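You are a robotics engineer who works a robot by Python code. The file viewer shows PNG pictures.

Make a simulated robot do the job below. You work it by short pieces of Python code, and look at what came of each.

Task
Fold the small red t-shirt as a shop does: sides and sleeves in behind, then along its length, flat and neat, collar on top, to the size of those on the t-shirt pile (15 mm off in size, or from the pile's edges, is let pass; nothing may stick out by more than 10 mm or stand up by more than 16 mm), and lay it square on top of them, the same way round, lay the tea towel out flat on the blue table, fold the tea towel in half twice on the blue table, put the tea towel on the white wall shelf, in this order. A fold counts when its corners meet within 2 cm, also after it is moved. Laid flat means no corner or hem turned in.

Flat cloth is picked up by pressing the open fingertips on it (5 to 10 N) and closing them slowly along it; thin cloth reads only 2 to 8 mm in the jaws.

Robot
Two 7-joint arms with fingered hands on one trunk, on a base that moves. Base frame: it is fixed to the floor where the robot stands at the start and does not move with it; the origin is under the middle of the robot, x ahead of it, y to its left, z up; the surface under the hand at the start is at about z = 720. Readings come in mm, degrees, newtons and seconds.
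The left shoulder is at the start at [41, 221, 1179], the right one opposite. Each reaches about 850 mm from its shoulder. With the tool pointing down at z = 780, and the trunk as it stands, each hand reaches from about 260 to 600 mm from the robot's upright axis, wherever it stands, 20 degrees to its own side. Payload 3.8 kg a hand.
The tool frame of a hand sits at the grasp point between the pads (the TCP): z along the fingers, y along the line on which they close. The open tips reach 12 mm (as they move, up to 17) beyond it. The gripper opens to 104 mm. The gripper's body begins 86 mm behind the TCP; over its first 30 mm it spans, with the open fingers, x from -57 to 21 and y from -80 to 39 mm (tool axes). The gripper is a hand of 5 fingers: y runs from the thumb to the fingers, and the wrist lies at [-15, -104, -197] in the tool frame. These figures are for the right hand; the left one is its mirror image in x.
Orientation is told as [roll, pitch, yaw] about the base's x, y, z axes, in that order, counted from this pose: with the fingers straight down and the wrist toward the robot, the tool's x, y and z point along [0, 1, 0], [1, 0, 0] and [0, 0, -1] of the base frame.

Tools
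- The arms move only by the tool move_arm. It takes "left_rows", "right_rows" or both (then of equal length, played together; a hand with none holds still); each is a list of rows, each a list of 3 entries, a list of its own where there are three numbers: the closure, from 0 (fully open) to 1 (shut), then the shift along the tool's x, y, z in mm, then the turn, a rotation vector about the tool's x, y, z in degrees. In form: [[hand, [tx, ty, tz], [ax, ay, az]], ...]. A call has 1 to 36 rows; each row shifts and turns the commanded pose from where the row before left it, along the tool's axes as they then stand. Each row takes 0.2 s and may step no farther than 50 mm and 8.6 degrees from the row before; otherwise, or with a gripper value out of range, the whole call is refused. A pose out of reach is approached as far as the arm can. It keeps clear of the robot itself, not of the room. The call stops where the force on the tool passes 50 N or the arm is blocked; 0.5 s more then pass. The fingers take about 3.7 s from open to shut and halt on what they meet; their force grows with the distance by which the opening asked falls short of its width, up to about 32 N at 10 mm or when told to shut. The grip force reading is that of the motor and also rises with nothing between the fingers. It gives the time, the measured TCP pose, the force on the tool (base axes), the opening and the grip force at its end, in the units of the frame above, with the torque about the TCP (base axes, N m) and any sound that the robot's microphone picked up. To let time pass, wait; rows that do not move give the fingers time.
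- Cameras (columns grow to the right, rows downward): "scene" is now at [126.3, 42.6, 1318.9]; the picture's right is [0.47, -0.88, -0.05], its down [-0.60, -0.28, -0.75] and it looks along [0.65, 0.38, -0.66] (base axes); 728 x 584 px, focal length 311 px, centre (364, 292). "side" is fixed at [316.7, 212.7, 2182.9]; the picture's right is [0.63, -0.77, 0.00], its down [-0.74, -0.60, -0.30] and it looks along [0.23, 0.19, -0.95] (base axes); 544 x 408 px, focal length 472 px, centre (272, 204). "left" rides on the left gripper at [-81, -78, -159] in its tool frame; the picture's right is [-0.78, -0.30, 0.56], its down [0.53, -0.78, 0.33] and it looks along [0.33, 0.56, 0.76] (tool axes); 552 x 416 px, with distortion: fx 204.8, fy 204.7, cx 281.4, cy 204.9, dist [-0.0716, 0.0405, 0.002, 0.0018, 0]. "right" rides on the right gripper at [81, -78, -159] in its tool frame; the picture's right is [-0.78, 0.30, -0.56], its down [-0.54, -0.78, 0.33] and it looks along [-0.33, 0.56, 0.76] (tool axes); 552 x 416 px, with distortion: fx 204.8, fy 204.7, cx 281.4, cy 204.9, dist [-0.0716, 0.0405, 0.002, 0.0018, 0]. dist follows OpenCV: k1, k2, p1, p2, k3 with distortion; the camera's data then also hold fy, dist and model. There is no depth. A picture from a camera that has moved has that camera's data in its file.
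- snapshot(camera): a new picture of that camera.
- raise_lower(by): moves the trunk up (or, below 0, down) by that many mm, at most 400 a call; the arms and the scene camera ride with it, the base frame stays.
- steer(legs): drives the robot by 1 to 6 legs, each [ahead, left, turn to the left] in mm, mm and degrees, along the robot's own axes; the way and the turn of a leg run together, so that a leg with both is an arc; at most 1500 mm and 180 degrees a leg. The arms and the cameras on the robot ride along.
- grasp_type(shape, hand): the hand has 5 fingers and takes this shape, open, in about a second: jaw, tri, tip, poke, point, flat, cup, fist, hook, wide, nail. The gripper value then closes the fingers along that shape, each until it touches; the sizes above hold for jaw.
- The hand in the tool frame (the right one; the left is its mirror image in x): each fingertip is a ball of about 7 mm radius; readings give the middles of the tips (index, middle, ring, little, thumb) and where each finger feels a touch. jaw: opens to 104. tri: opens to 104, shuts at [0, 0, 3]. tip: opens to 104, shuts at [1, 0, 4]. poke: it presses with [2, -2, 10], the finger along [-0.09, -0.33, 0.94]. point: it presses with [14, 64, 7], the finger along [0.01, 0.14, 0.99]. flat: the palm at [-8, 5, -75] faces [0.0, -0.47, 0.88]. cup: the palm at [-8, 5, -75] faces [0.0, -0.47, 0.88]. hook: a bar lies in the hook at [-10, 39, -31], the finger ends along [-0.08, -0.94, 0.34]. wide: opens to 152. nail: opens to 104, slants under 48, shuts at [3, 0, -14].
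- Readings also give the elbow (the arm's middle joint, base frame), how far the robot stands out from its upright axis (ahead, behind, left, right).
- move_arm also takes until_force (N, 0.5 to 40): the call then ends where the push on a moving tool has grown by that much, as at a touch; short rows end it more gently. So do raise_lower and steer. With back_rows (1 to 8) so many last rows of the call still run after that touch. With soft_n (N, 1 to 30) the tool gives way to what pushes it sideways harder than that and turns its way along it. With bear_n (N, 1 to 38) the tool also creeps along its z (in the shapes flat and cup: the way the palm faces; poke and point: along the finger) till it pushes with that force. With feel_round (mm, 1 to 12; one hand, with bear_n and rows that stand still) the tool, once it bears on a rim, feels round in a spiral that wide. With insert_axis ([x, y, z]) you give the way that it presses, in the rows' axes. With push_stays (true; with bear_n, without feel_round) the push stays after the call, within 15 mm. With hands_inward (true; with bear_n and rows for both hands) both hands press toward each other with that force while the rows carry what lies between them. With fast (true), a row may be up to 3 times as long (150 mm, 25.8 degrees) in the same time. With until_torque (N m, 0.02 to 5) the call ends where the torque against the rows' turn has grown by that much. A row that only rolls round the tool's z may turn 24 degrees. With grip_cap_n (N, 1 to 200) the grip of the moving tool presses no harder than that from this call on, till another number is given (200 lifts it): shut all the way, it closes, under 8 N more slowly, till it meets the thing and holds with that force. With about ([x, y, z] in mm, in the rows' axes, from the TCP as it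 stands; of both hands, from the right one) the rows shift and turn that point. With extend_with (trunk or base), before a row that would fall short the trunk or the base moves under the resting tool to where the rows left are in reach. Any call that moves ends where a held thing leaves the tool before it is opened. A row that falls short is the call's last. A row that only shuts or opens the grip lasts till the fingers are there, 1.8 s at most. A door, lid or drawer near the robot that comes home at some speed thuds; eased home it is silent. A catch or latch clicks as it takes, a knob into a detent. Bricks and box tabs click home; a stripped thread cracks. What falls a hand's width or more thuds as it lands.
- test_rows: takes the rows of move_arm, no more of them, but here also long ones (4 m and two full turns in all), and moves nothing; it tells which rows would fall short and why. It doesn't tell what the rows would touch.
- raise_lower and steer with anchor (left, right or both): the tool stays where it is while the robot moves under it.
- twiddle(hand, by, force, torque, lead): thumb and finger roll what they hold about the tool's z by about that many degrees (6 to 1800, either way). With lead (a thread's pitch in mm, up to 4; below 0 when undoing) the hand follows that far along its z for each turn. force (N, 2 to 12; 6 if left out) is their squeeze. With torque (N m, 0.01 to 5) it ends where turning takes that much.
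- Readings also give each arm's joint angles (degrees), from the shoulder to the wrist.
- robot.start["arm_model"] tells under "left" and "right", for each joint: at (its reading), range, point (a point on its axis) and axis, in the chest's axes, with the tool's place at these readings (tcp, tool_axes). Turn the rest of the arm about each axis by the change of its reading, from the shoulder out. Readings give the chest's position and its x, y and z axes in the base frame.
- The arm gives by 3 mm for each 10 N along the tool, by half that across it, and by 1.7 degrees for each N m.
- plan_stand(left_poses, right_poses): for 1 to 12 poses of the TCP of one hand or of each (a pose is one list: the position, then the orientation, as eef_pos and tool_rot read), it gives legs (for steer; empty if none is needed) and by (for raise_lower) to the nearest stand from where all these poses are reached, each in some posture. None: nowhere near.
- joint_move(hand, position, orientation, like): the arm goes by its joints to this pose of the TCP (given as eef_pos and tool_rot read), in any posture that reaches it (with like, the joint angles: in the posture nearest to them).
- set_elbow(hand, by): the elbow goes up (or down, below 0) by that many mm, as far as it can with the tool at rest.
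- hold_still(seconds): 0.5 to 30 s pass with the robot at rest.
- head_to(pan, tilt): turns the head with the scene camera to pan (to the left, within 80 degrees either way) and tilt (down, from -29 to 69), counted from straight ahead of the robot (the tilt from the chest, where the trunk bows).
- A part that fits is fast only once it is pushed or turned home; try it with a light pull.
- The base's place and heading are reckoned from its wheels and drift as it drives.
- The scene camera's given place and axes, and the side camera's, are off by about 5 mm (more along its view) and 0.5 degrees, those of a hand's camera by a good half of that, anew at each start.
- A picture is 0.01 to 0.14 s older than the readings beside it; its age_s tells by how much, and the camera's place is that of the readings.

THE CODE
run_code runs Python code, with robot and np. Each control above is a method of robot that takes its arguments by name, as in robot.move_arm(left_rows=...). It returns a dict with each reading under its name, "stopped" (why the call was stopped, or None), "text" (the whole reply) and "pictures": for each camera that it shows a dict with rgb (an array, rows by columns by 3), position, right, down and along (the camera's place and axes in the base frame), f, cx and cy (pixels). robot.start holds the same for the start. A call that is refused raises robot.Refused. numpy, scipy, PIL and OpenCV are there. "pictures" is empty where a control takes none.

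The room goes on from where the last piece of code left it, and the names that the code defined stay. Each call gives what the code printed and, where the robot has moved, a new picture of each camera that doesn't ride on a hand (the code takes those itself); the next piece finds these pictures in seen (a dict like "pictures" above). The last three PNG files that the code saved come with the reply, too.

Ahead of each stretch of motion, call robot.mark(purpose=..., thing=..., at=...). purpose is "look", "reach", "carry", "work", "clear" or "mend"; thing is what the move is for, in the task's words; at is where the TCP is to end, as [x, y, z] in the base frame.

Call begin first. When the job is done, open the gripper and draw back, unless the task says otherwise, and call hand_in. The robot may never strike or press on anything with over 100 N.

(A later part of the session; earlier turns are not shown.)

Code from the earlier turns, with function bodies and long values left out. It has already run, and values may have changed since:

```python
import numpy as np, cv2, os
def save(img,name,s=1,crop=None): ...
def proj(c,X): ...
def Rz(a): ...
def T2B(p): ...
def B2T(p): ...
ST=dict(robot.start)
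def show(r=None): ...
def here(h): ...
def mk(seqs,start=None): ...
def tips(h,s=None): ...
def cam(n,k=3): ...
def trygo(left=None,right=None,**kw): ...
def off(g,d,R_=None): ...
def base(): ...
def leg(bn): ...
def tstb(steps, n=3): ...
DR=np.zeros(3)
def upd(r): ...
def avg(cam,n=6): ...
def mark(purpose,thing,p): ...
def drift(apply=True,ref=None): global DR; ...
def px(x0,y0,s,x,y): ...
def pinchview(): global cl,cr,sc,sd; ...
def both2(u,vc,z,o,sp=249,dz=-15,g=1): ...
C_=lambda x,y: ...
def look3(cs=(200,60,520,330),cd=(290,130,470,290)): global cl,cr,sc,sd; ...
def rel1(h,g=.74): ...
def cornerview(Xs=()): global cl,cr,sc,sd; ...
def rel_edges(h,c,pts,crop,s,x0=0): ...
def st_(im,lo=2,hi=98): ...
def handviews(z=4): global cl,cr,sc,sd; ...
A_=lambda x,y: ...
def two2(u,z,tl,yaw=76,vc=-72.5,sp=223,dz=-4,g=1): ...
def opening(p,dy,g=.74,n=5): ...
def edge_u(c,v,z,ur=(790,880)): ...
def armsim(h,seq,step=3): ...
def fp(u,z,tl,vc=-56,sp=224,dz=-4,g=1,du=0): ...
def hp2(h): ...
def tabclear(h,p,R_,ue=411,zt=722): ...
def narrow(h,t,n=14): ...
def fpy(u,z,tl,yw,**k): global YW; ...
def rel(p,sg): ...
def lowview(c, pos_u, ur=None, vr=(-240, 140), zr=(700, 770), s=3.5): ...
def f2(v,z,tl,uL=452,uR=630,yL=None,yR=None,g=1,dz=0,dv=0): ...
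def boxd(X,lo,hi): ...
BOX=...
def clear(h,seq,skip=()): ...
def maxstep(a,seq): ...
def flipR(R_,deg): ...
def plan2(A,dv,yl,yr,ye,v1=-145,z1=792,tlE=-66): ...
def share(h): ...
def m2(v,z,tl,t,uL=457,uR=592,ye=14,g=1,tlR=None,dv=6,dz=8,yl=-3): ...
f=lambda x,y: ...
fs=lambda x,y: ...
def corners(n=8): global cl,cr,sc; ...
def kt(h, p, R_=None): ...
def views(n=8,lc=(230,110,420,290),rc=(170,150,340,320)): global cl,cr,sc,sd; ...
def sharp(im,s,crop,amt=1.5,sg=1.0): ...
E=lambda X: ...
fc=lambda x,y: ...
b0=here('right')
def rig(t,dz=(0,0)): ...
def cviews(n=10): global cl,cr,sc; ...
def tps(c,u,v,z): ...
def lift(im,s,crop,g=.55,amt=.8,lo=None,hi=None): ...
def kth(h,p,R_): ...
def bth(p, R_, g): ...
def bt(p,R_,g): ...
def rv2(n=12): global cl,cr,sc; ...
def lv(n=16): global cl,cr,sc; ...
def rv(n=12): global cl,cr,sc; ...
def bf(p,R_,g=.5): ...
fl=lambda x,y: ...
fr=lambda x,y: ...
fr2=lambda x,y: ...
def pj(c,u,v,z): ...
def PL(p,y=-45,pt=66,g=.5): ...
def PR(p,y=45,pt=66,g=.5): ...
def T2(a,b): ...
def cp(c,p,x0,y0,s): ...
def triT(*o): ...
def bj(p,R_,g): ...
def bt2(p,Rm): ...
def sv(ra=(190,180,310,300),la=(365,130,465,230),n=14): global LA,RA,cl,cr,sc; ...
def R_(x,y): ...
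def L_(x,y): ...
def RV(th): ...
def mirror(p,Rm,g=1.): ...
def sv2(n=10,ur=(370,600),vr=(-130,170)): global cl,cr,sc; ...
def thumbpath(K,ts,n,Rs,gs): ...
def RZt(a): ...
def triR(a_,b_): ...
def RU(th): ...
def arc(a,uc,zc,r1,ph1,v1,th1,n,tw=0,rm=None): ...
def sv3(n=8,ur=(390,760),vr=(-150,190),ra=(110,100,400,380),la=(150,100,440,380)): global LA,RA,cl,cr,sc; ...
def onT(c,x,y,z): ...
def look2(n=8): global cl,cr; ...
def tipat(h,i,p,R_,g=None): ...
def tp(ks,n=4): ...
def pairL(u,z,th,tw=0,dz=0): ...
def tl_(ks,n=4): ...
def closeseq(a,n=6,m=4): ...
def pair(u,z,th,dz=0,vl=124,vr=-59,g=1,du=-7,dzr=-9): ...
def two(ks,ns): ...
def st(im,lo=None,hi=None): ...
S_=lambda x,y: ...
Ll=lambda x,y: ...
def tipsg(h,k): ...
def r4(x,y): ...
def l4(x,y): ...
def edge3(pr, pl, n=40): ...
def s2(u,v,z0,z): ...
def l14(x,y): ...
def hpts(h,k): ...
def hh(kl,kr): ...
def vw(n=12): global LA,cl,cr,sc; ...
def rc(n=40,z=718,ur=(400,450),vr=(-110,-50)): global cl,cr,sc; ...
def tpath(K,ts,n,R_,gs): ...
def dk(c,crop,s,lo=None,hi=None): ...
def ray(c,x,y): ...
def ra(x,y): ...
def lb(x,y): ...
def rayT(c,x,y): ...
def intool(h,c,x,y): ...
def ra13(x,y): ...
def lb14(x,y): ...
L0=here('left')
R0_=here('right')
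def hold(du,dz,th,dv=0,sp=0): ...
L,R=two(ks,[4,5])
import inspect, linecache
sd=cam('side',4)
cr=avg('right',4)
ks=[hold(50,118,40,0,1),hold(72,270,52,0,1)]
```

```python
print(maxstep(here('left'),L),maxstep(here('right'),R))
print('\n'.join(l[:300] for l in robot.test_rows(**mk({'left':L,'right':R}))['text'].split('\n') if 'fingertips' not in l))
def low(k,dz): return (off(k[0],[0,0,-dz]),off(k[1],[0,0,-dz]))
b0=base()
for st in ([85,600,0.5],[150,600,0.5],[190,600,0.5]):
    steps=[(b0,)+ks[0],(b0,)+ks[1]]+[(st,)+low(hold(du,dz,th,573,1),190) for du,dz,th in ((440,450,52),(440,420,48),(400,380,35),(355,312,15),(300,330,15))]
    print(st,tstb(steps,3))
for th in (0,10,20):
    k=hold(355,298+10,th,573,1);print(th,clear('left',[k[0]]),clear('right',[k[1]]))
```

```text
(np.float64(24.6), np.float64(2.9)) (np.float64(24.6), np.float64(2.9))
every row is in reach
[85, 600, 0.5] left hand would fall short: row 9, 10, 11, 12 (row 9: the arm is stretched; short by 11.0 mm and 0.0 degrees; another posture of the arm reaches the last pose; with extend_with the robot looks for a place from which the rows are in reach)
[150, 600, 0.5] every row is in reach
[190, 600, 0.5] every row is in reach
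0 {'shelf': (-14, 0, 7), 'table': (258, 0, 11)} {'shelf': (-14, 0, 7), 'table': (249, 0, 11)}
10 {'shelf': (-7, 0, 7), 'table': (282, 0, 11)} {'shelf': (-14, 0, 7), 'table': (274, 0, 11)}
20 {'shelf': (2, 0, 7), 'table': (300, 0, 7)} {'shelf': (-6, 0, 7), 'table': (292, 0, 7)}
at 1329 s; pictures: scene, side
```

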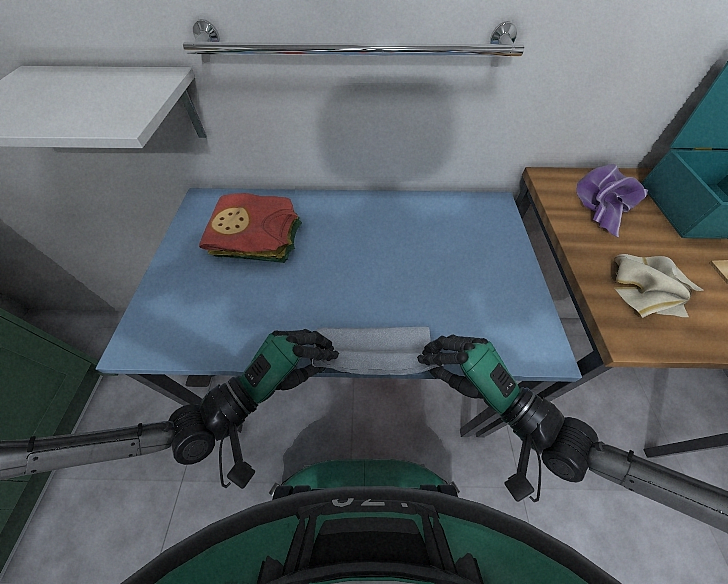

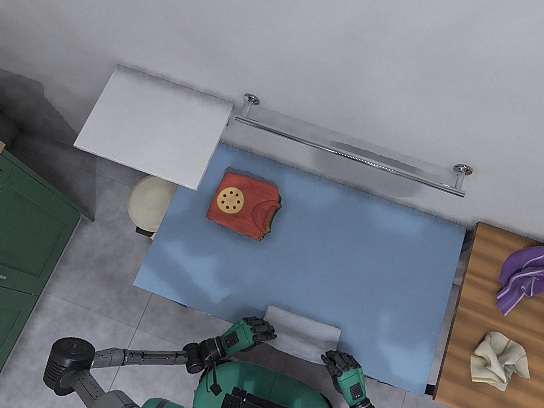

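```python
mark('carry','tea towel',[742,597,1036])
r=trygo(L,R)
if r is not None and not r['stopped']:
    r=upd(robot.raise_lower(by=190));show();print(r['text'][:200])
cl=avg('left',4);cr=avg('right',4)
save(np.hstack([lift(cl['rgb'],1.2,(0,0,552,416),.7,.3),lift(cr['rgb'],1.2,(0,0,552,416),.7,.3)]),'c.png')
print(ST['stands out'],ST['trunk travel left (down, up)'],base())
```

```text
t 1333.2 stopped None
  left T [ 473.6  107.5 1003.8] rpyT [-40.5 -20.8 -19.4] F [ 0.8 -1.1  0.3] w 0.0 gf 4.3 q [ 131.   73. -146.  139.  165.    9.  -41.] elb [ 218.  544. 1225.]
  right T [468.3 -60.1 995.3] rpyT [ 37.3 -19.8  18. ] F [-0.2  0.1  0.4] w 0.0 gf 3.5 q [-15.  67.   6. 141.  73. -31.  29.] elb [ 117. -443. 1072.]
t 1336.2 stopped None
  left T [ 473.   108.2 1193.3] rpyT [-40.4 -20.6 -19.3] F [ 0.8 -1.2  0.4] w 0.0 gf 4.0 q [ 126.   66. -147.  133.  138.   10.  -10.] elb [ 215.  530. 1440.]
  right T [ 468.6  -59.4 1183.9] rpyT [ 37.4 -19.8  18. ] F [ 0.3 -0.2  0.7] w 0.0 gf 3.7 q [ -8.  64.  -5. 135.  74. -33.  26.] elb [ 111. -435. 1248.]
time: 1336.2
left_eef_pos: [415.9, 264.6, 1193.3]
left_tool_rot: [-40.4, -20.6, 0.7]
left_force: [1.2, -0.9, 0.4]
left_moment: [0.08, 0.14, -0.01]
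left_grip_width: 0.0
left_grip_force: 4.0
left_shape:
[440.0, 380.0, 560.0, 560.0] [-451.0, 6.0] [84.91467859 46.1344468   0.49364107]
at 1336 s; pictures: scene, side, c.png
```

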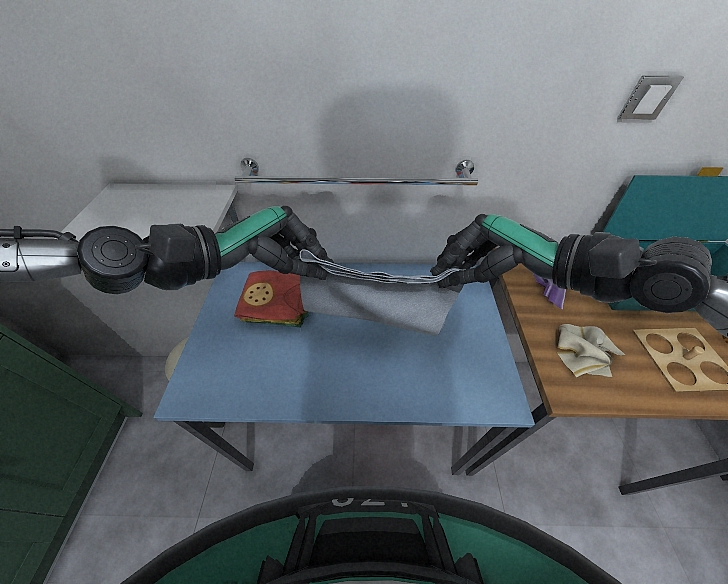

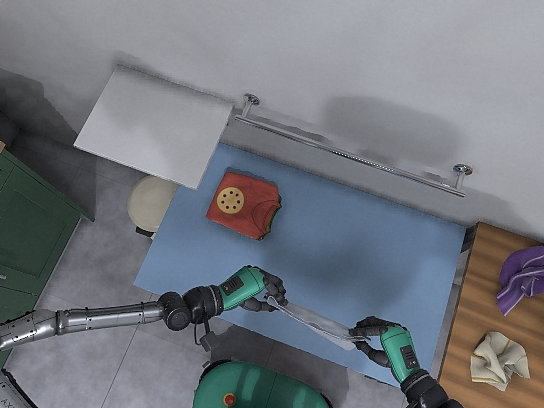

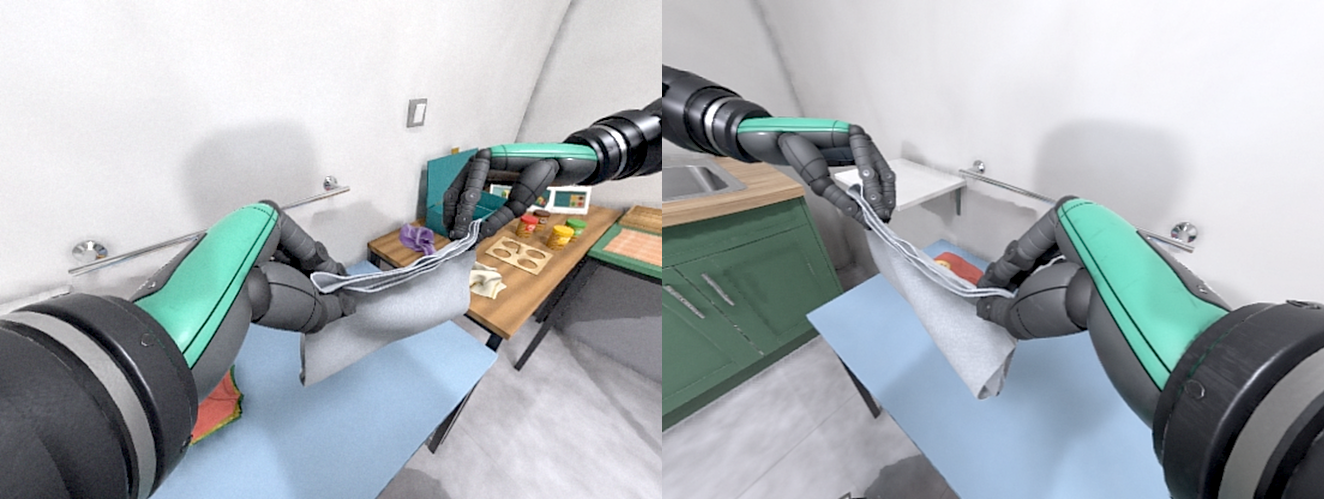

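```python
sc=cam('scene',4);cl=avg('left',4);cr=avg('right',4)
save(lift(sc['rgb'],5,(270,210,510,360),.8,.6),'a.png');save(lift(cl['rgb'],5,(220,160,440,340),.8,.6),'b.png');save(lift(cr['rgb'],5,(130,130,350,350),.8,.6),'c.png')
```

```text
at 1336 s; pictures: a.png, b.png, c.png
```

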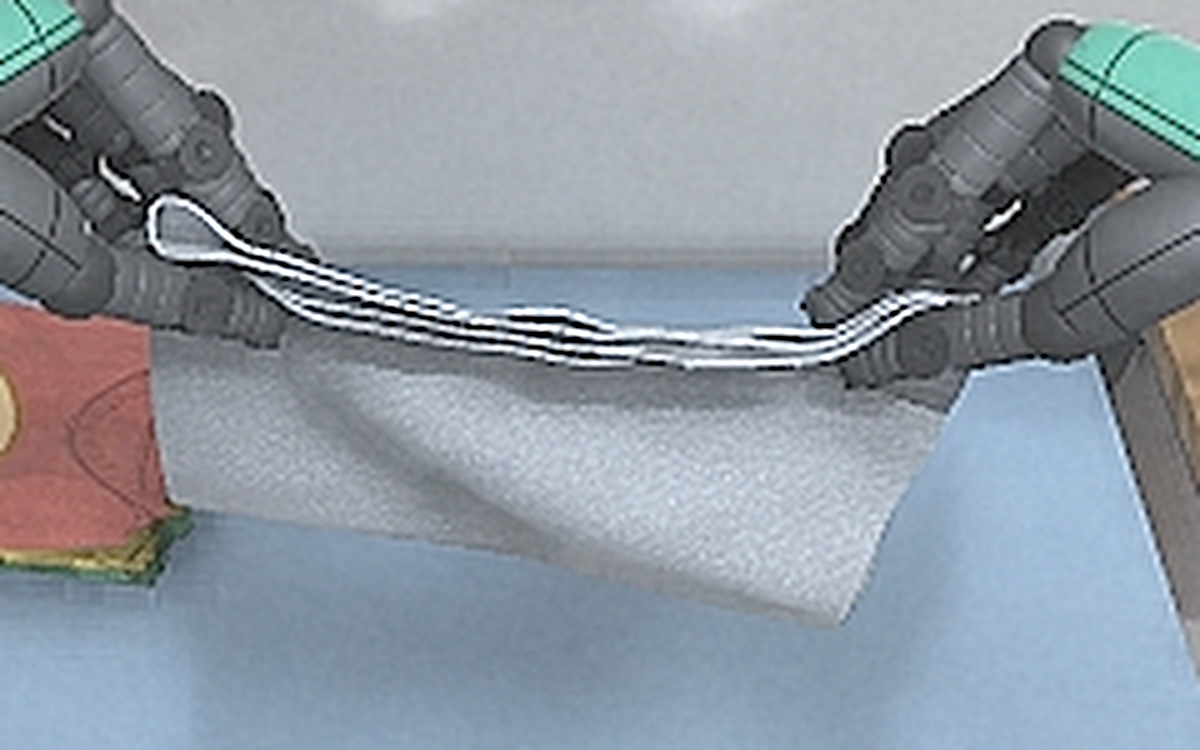

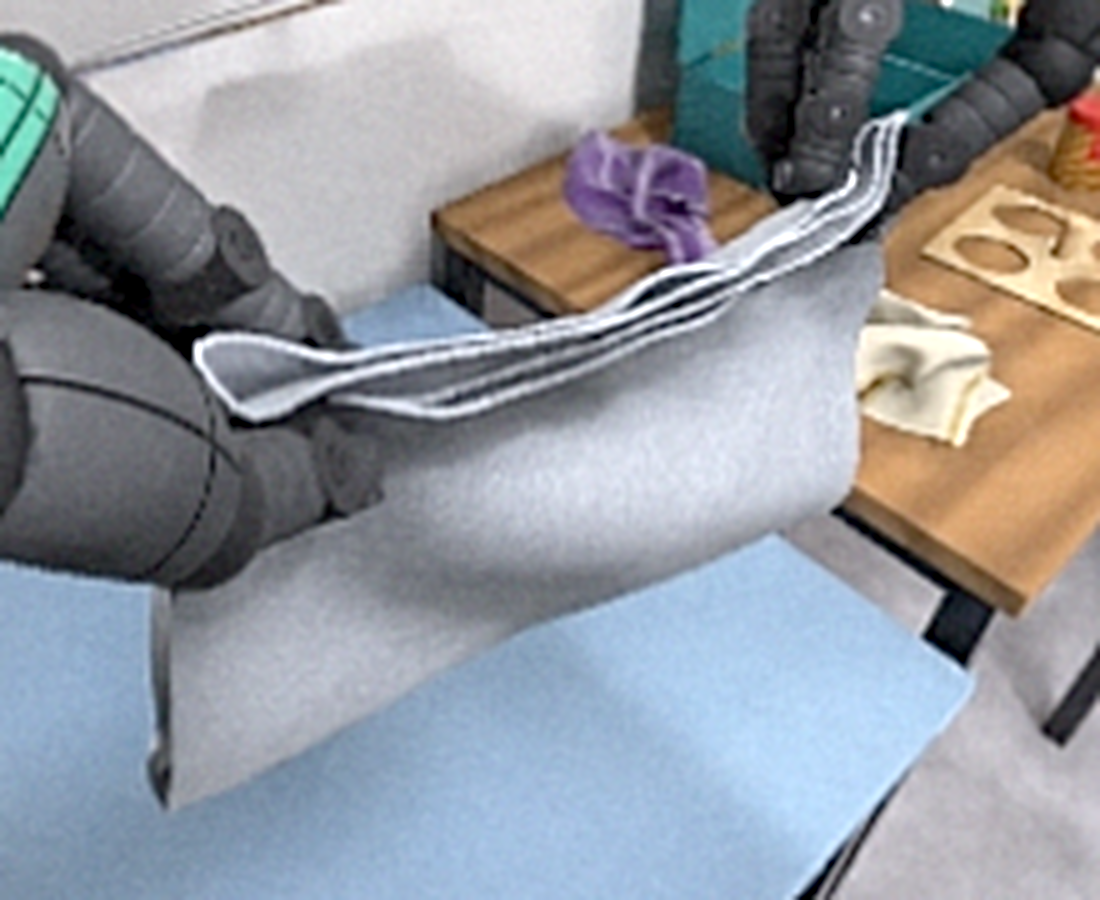

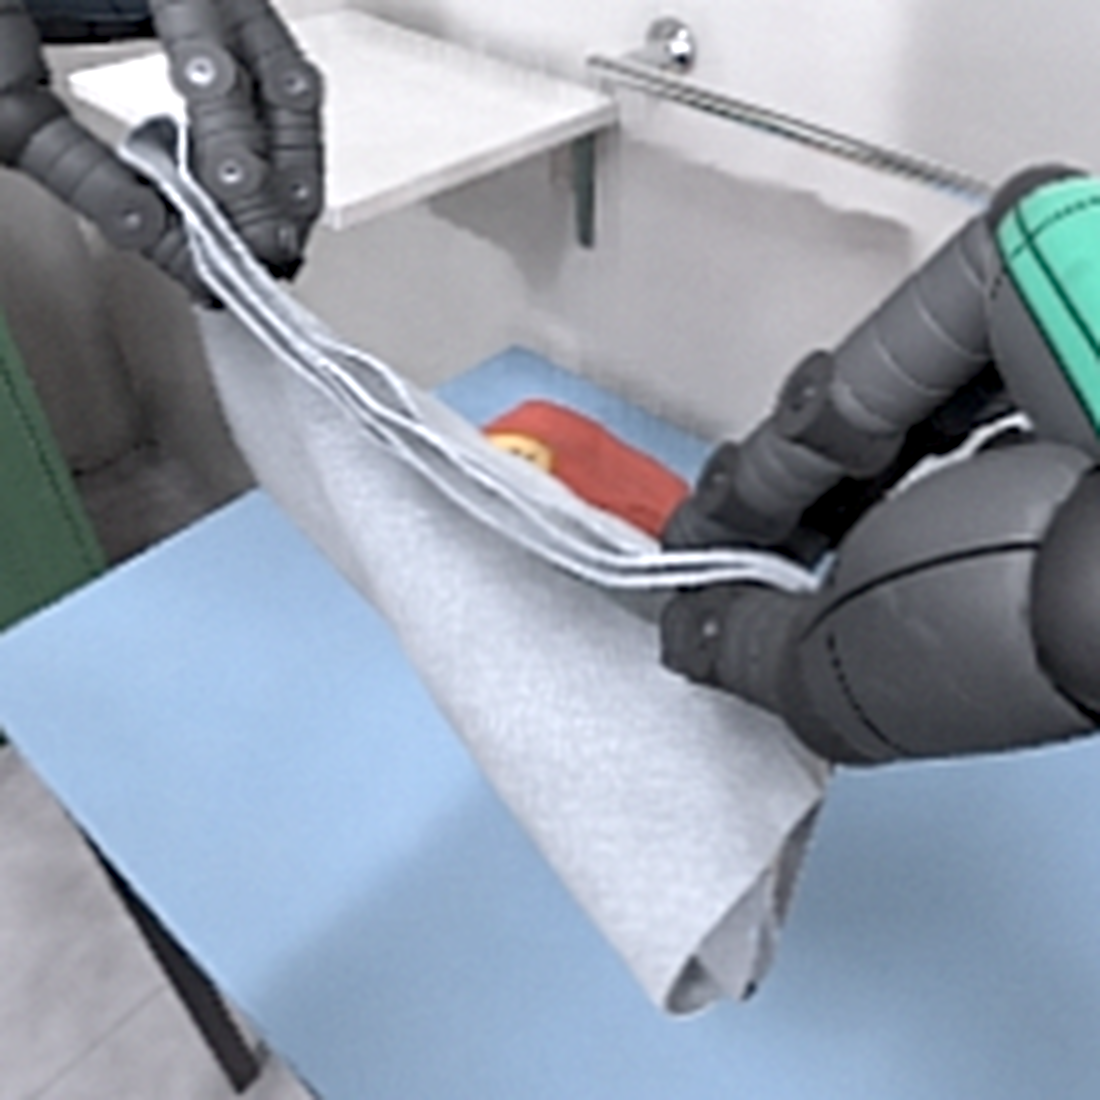

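```python
print('BR',triT((sc,*px(270,210,5,842,625)),(cr,*px(130,130,5,675,1012))))
print('BL',triT((sc,*px(270,210,5,170,502)),(cl,*px(220,160,5,170,808))))
print(tips('left').round(1),tips('right').round(1))
for st in ([150,600,0.5],[170,600,0.5],[190,600,0.5],[190,580,0.5]):
    steps=[(st,)+hold(du,dz,th,573,1) for du,dz,th in ((72+st[0]-85,460,52),(470,455,35),(470,430,30),(400,380,25),(345,312,22),(300,330,22))]
    print(st,tstb(steps,3))
```

```text
BR (array([ 438. ,  -72. , 1071.5]), [0.0, 0.0])
BL (array([ 484.9,  149.3, 1076.3]), [1.9, 1.9])
[[ 472.3  100.5 1194.2]
 [ 481.8  111.  1182.9]
 [ 484.8  125.6 1175.6]
 [ 493.   144.3 1176.6]
 [ 462.5  109.3 1185.8]] [[ 468.8  -51.3 1185.6]
 [ 477.9  -63.2 1174.9]
 [ 480.8  -77.  1167.5]
 [ 487.7  -96.3 1169.1]
 [ 458.5  -59.7 1176.2]]
[150, 600, 0.5] every row is in reach
[170, 600, 0.5] every row is in reach
[190, 600, 0.5] every row is in reach
[190, 580, 0.5] every row is in reach
at 1336 s; pictures: scene, side
```

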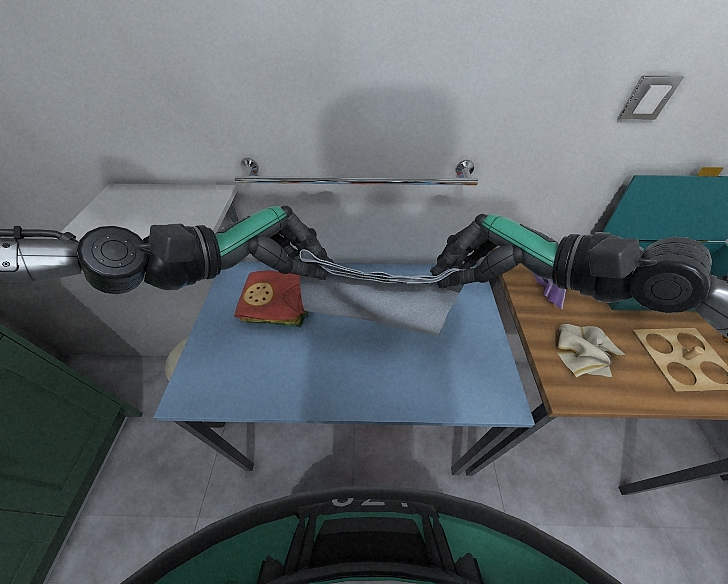

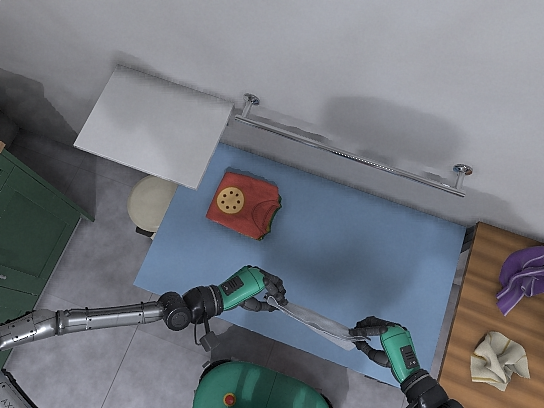

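```python
st=[170,595,0.3];print(leg(st))
r=upd(robot.steer(legs=[leg(st)]));show();print(base(),r['stopped'])
cl=avg('left',4);cr=avg('right',4)
save(np.hstack([lift(cl['rgb'],1.2,(0,0,552,416),.9,.3),lift(cr['rgb'],1.2,(0,0,552,416),.9,.3)]),'c.png')
D_=drift(False);print(DR)
```

```text
[89.0, 548.0, -0.2]
t 1343.6 stopped stopped in leg 1: the robot was blocked (the scanner: something stands in the base's way); the commanded pose is now the measured one
  left T [ 533.9  496.7 1193.9] rpyT [-40.4 -20.6 -19.4] F [ 1.  -1.4  0.3] w 0.0 gf 4.2 q [ 126.   65. -147.  133.  139.   10.  -11.] elb [ 276.  919. 1440.]
  right T [ 528.8  328.3 1185.3] rpyT [ 37.2 -19.8  18. ] F [-0.2  0.4  0.5] w 0.0 gf 3.9 q [ -7.  64.  -5. 136.  74. -33.  27.] elb [ 172.  -46. 1249.]
[145.32289351 437.69625235   0.59364107] stopped in leg 1: the robot was blocked (the scanner: something stands in the base's way); the commanded pose is now the measured one
drift [-5.96  3.32 -0.17] n 77 mad 3.99
[-8.50614105 -0.99337803 -0.70635893]
at 1344 s; pictures: scene, side, c.png
```

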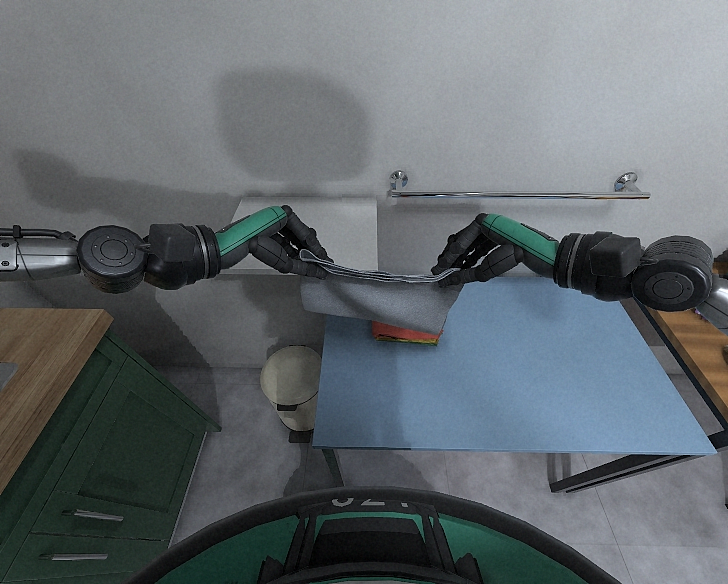

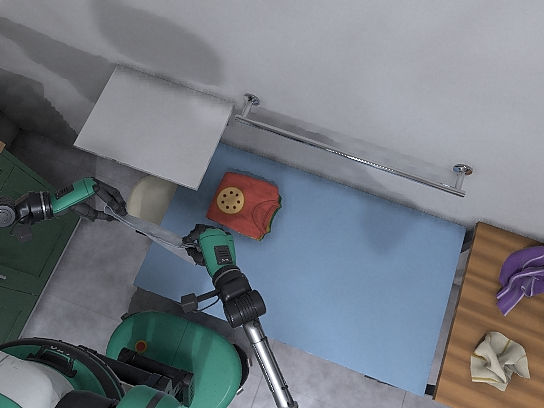

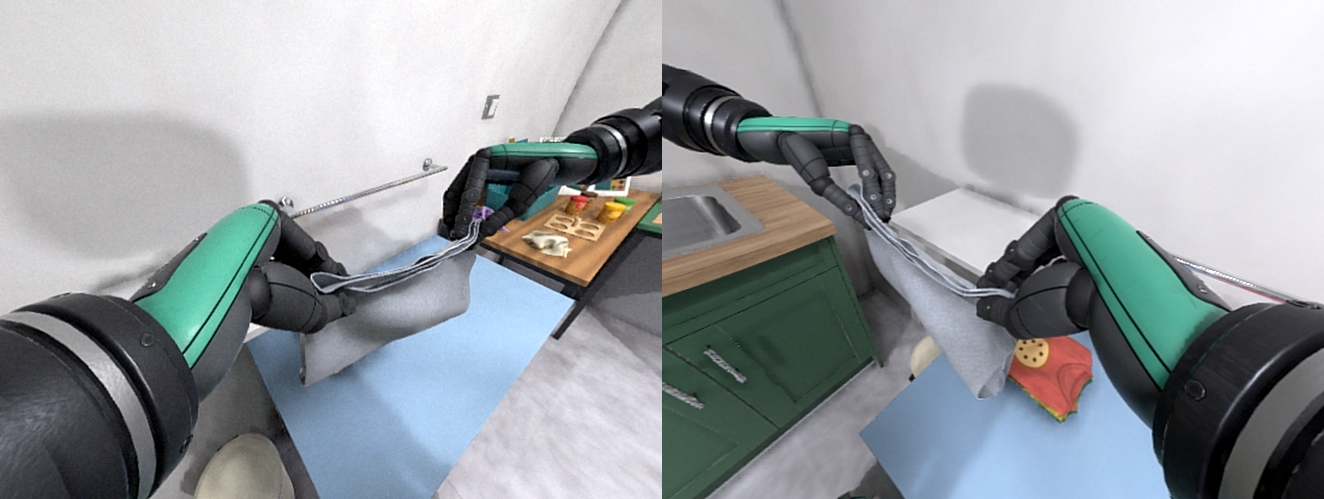

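```python
print(r['text'][-900:])
sd=cam('side',4);sc=cam('scene',4)
save(lift(sd['rgb'],5,(80,230,300,408),.7,.6),'a.png');save(lift(sc['rgb'],5,(230,330,450,520),.7,.6),'b.png')
b0=base()
for st in (b0,[145,520,.6],[145,595,.6]):
  for dv in (573,540):
    steps=[(st,)+hold(du,dz,th,dv2,1) for du,dz,th,dv2 in ((72+st[0]-85,460,52,st[1]-46),(450,455,35,dv),(450,430,30,dv),(400,380,25,dv),(345,312,22,dv),(300,330,22,dv))]
    print(st,dv,tstb(steps,3))
```

```text
3, 138.8, 9.7, -10.6]
left_elbow: [-46.2, 959.0, 1439.9]
right_eef_pos: [393.1, 490.5, 1185.3]
right_tool_rot: [37.2, -19.8, 38.0]
right_force: [-0.3, 0.3, 0.5]
right_moment: [-0.1, 0.0, -0.05]
right_grip_width: 0.0
right_grip_force: 3.9
right_shape: jaw
right_fingertips: [[6.5, 3.2, 4.1], [-11.9, 4.2, 4.8], [-27.0, 0.3, 1.5], [-42.4, 1.4, -12.0], [-0.2, -11.7, 4.9]]
right_joint angles: [-7.4, 64.4, -4.8, 135.6, 74.1, -33.4, 26.6]
right_elbow: [185.9, 16.9, 1249.1]
trunk travel left (down, up): [-450.0, 6.0]
robot x, y, heading: [-4.7, 462.1, 20.6]
stands out: [440.0, 390.0, 560.0, 560.0]
chest position: [-32.3, 451.6, 1379.9]
chest axes: [[0.9368, 0.3498, -0.0005], [-0.3498, 0.9368, 0.0], [0.0005, 0.0001, 1.0]]
head pan, tilt: [-0.1, 49.9]
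stops so far: 2
stopped in leg 1: the robot was blocked (the scanner: something stands in the base's way); the commanded pose is now the measured one
[145.32289351 437.69625235   0.59364107] 573 left hand would fall short: row 6, 7, 8, 9 (row 6: the arm is stretched; short by 6.0 mm and 0.0 degrees; another posture of the arm reaches the last pose; with extend_with the robot looks for a place from which the rows are in reach)
[145.32289351 437.69625235   0.59364107] 540 every row is in reach
[145, 520, 0.6] 573 every row is in reach
[145, 520, 0.6] 540 every row is in reach
[145, 595, 0.6] 573 every row is in reach
[145, 595, 0.6] 540 every row is in reach
at 1344 s; pictures: scene, side, a.png, b.png
```

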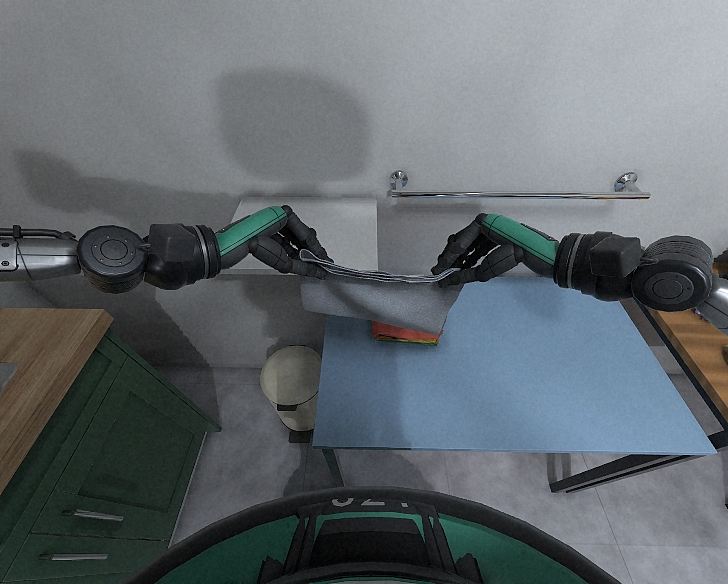

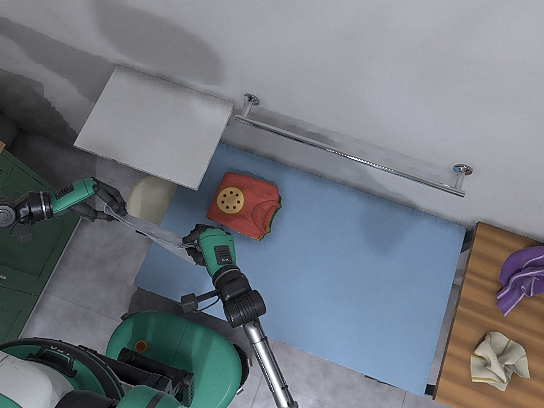

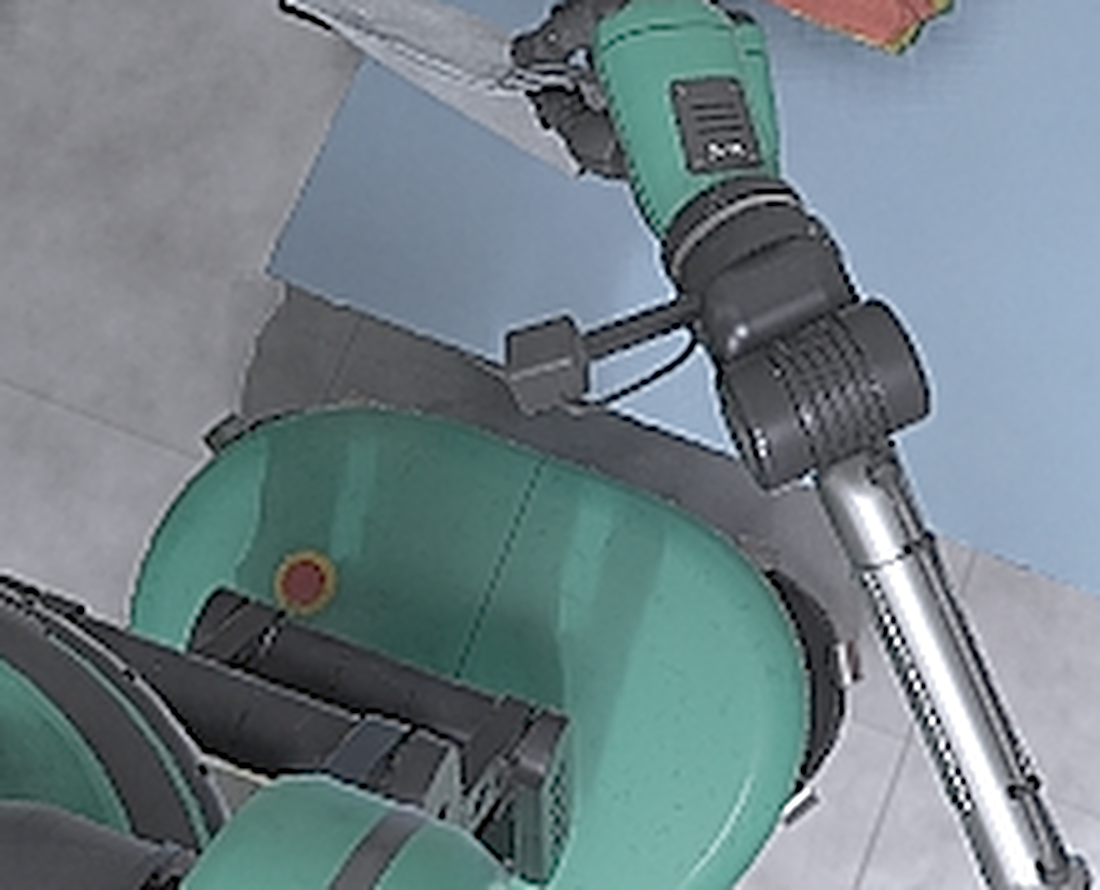

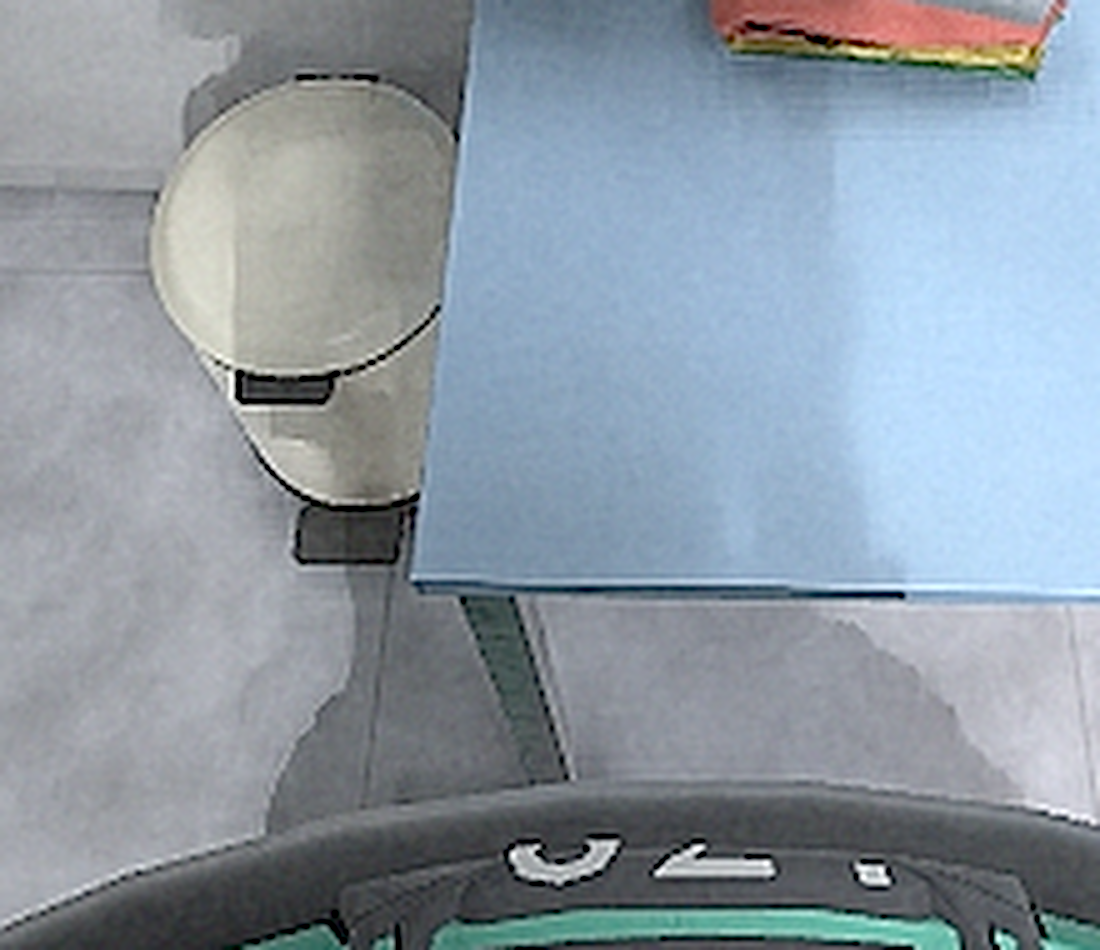

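```python
DR_old=DR.copy()
def ok(steps,n=3):
    t=tstb(steps,n);return t.startswith('every'),t
for st in (b0,[140,520,.6],[140,600,.6]):
  for dv in (573,545):
    for th in (15,30):
        best=None
        for du in range(440,530,10):
            steps=[(st,)+hold(d,dz,t_,dv2,1) for d,dz,t_,dv2 in ((72+st[0]-85,460,52,st[1]-46),(du,450,th,dv),(du,420,th,dv),(345,312,22,dv))]
            o,t=ok(steps,4)
            if o: best=du
            else: break
        print(np.round(st),dv,th,best,t[:90])
```

```text
[145. 438.   1.] 573 15 None left hand would fall short: row 12 (row 12: the arm is stretched; short by 7.0 mm and 0.0 
[145. 438.   1.] 573 30 None left hand would fall short: row 12 (row 12: the arm is stretched; short by 4.0 mm and 0.0 
[145. 438.   1.] 545 15 440 left hand would fall short: row 12 (row 12: the arm is stretched; short by 8.0 mm and 0.0 
[145. 438.   1.] 545 30 440 left hand would fall short: row 12 (row 12: the arm is stretched; short by 8.0 mm and 0.0 
[140. 520.   1.] 573 15 450 left hand would fall short: row 11, 12 (row 11: the arm is stretched; short by 4.0 mm and 
[140. 520.   1.] 573 30 450 left hand would fall short: row 11, 12 (row 11: the arm is stretched; short by 6.0 mm and 
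[140. 520.   1.] 545 15 460 left hand would fall short: row 9, 10, 11, 12 (row 9: the arm is stretched; short by 6.0 m
[140. 520.   1.] 545 30 460 left hand would fall short: row 9, 10, 11, 12 (row 9: the arm is stretched; short by 8.0 m
[140. 600.   1.] 573 15 460 left hand would fall short: row 12 (row 12: the arm is stretched; short by 8.0 mm and 0.0 
[140. 600.   1.] 573 30 460 left hand would fall short: row 11, 12 (row 11: the arm is stretched; short by 3.0 mm and 
[140. 600.   1.] 545 15 460 left hand would fall short: row 12 (row 12: the arm is stretched; short by 8.0 mm and 0.0 
[140. 600.   1.] 545 30 460 left hand would fall short: row 12 (row 12: the arm is stretched; short by 7.0 mm and 0.0
at 1344 s; pictures: scene, side
```

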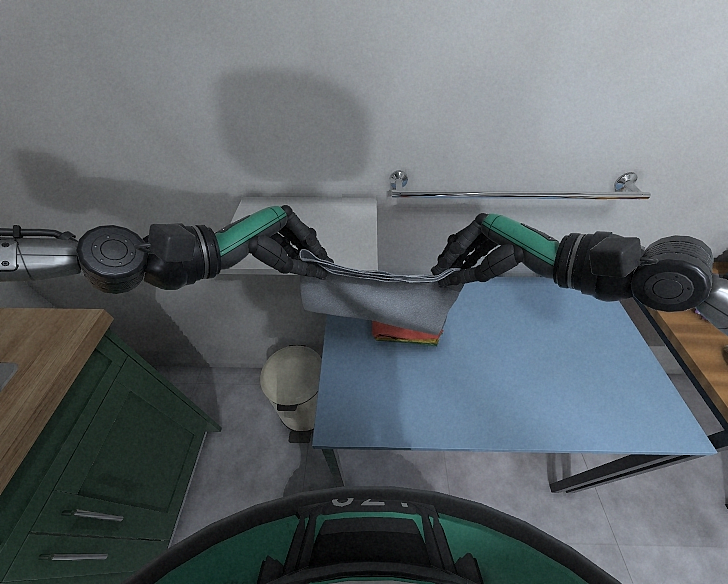

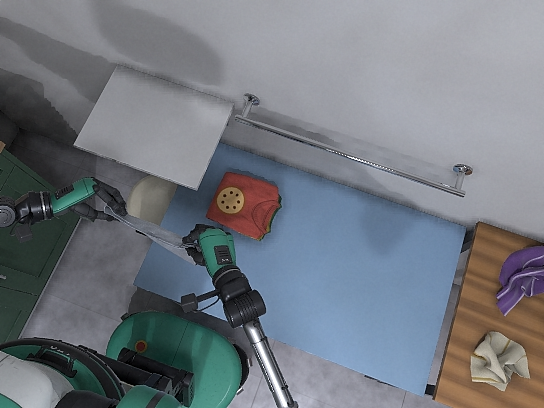

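```python
sc=cam('scene',6);cl=avg('left',6);cr=avg('right',6)
save(lift(sc['rgb'],6,(200,180,400,300),1,.6),'a.png');save(lift(cr['rgb'],6,(170,140,350,260),1.5,.6),'b.png');save(lift(cl['rgb'],5,(60,150,300,320),1.3,.6),'c.png')
for nm,c in (('sc',sc),('cr',cr),('cl',cl)):
    print(nm,B2T(c['position']).round(),[proj(c,T2B(np.array(p,float))).round(1) for p in ((699,417,1018),(968,414,1018),(703,777,1018),(972,776,1018))])
```

```text
sc [ 229.  436. 1501.] [array([372.9, 268.4]), array([372.4, 197.2]), array([206.7, 266.6]), array([239.3, 195.9])]
cr [ 412.  256. 1324.] [array([284.7, 234.4]), array([333.7, 188.1]), array([185.8, 180.5]), array([247.2, 155.9])]
cl [ 421.  580. 1330.] [array([268.1, 244.4]), array([219.7, 195.2]), array([ 30.8, 372.3]), array([ 69. , 248.2])]
at 1344 s; pictures: a.png, b.png, c.png
```

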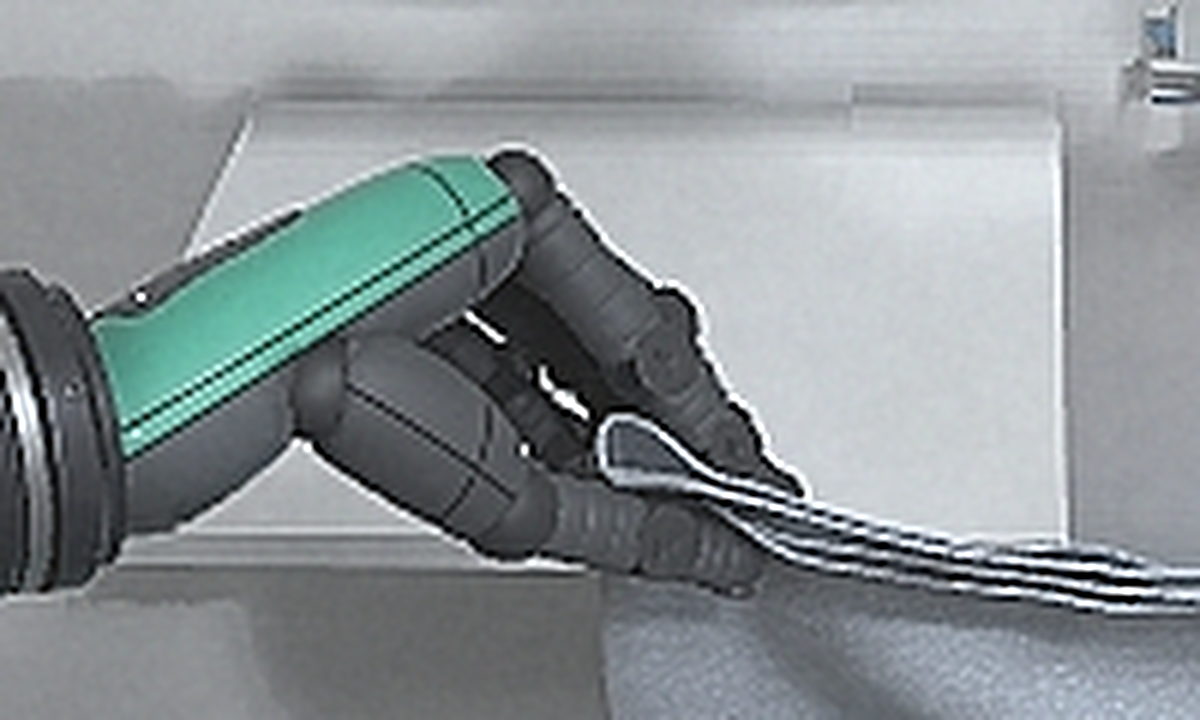

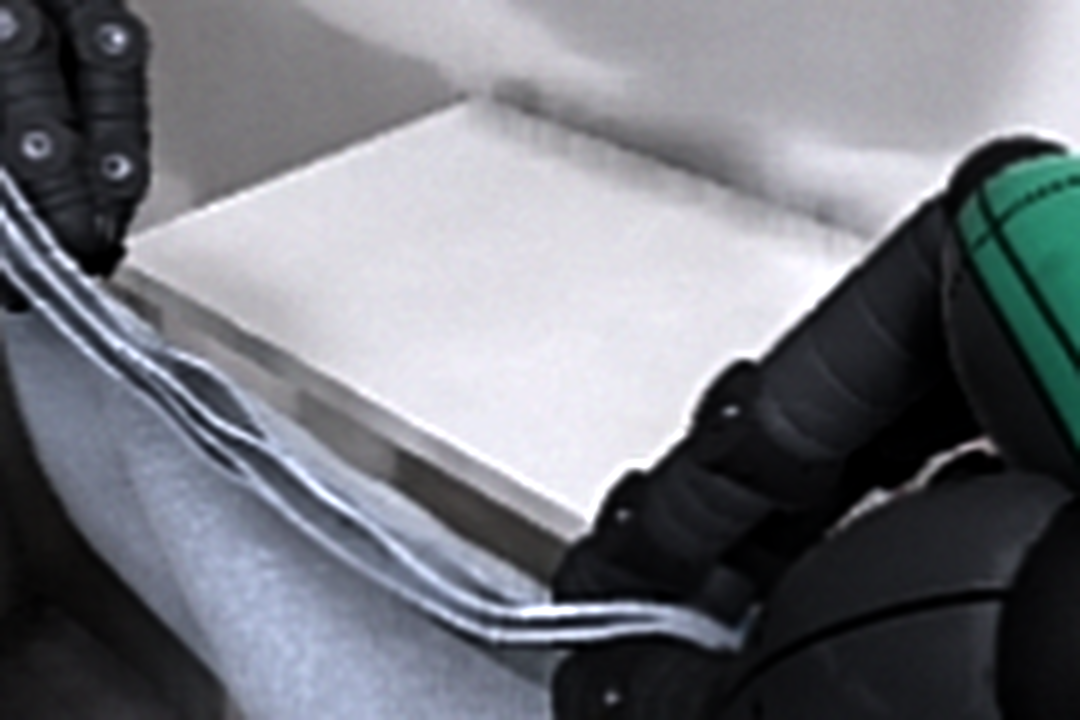

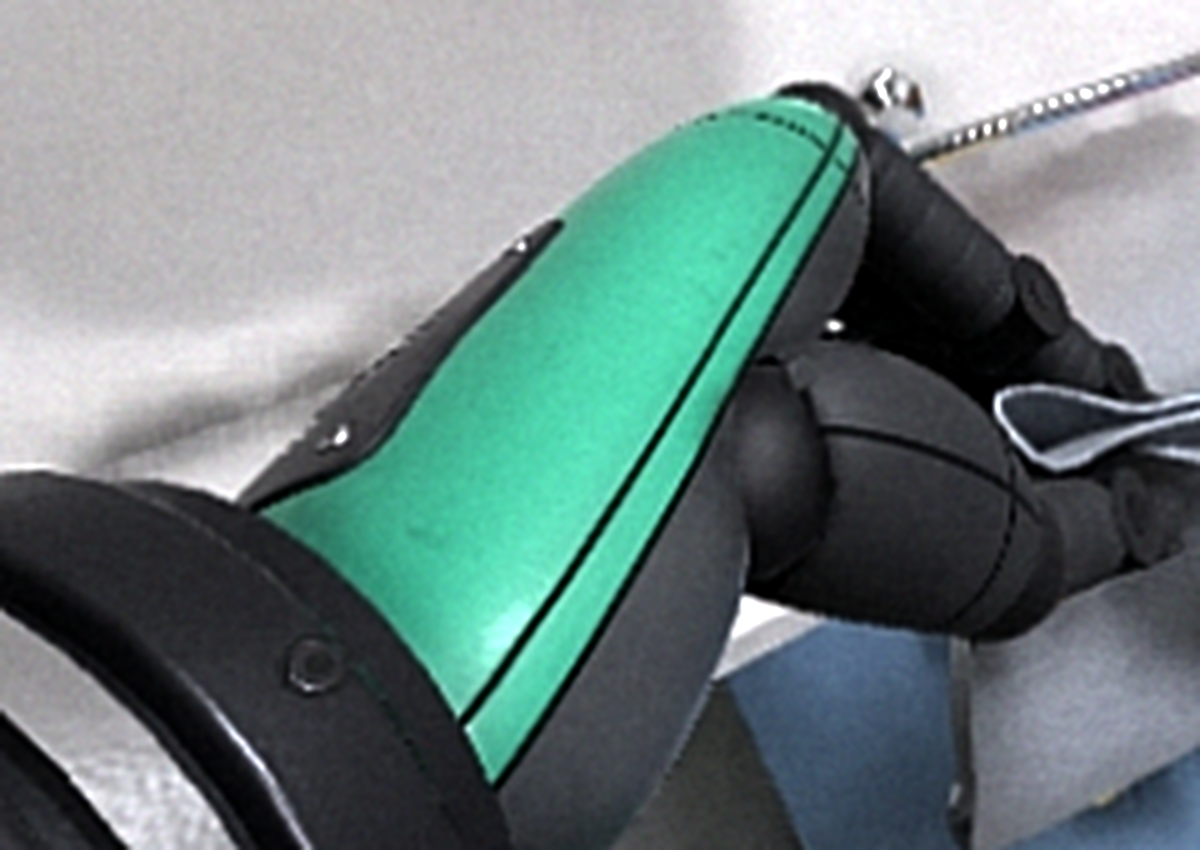

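```python
for z in (1014,1018,1022):
    print(z)
    print(' sc',[onT(sc,*px(200,180,6,*p),z).tolist() for p in ((170,533),(440,535),(1070,535),(1061,130),(250,115),(187,250))])
    print(' cr',[onT(cr,*px(170,140,6,*p),z).tolist() for p in ((130,260),(350,387),(585,521),(140,235),(470,97))])
    print(' cl',[onT(cl,*px(60,150,5,*p),z).tolist() for p in ((735,643),(790,614))])
for p in ((313,446),(715,453)): print(onT(sc,*p,720))
```

```text
1014
 sc [[701.5, 732.1, 1014.0], [700.9, 634.1, 1014.0], [701.8, 406.0, 1014.0], [954.9, 403.2, 1014.0], [964.7, 770.2, 1014.0], [866.3, 771.5, 1014.0]]
 cr [[708.5, 759.3, 1014.0], [703.2, 596.9, 1014.0], [699.2, 465.2, 1014.0], [727.4, 777.5, 1014.0], [982.5, 782.0, 1014.0]]
 cl [[700.8, 554.9, 1014.0], [700.5, 533.0, 1014.0]]
1018
 sc [[697.6, 729.7, 1018.0], [697.0, 632.5, 1018.0], [697.9, 406.2, 1018.0], [948.9, 403.5, 1018.0], [958.7, 767.4, 1018.0], [861.1, 768.7, 1018.0]]
 cr [[704.7, 752.8, 1018.0], [699.4, 592.5, 1018.0], [695.5, 462.5, 1018.0], [723.3, 770.8, 1018.0], [975.1, 775.2, 1018.0]]
 cl [[697.2, 555.2, 1018.0], [697.0, 533.6, 1018.0]]
1022
 sc [[693.7, 727.2, 1022.0], [693.1, 630.9, 1022.0], [694.0, 406.5, 1022.0], [942.9, 403.7, 1022.0], [952.6, 764.7, 1022.0], [855.9, 766.0, 1022.0]]
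 cr [[700.8, 746.3, 1022.0], [695.7, 588.1, 1022.0], [691.8, 459.9, 1022.0], [719.3, 764.1, 1022.0], [967.8, 768.4, 1022.0]]
 cl [[693.7, 555.5, 1022.0], [693.4, 534.2, 1022.0]]
[416.9 553.  720. ]
[ 404.3 -368.1  720. ]
at 1344 s; pictures: none, as the robot has not moved
```

```python
BOX['shelf']=((695,404,998),(970,772,1019))
C0=(L0[0]+R0_[0])/2
def hold2(du,dz,th,dv,yaw=0,sp=1):
    Q=Rz(np.radians(yaw));c=C0+[du,dv,dz]
    return tuple((c+Q@(k[0]-C0+[0,s*sp,0]),Q@RV(th)@k[1],1) for k,s in ((L0,1),(R0_,-1)))
for yaw in (0,6,10):
  for dv in (545,):
    best=None
    for du in range(440,530,5):
        ks=[hold2(du,450,32,dv,yaw),hold2(du-3,422,30,dv,yaw),hold2(345,312,22,dv,0)]
        t=tp(ks,4)
        if t.startswith('every'): best=du
        else: break
    print(yaw,dv,best,t[:150])
```

```text
0 545 450 left hand would fall short: row 7, 8 (row 7: the arm is stretched; short by 8.0 mm and 1.0 degrees; another posture of the arm reaches the last pose; 
6 545 460 right hand would fall short: row 8 (row 8: the arm is stretched; short by 7.0 mm and 1.0 degrees; another posture of the arm reaches the last pose; wi
10 545 445 right hand would fall short: row 5, 6, 7, 8 (row 5: the arm is stretched; short by 6.0 mm and 0.0 degrees; another posture of the arm reaches the last
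at 1344 s; pictures: scene, side
```

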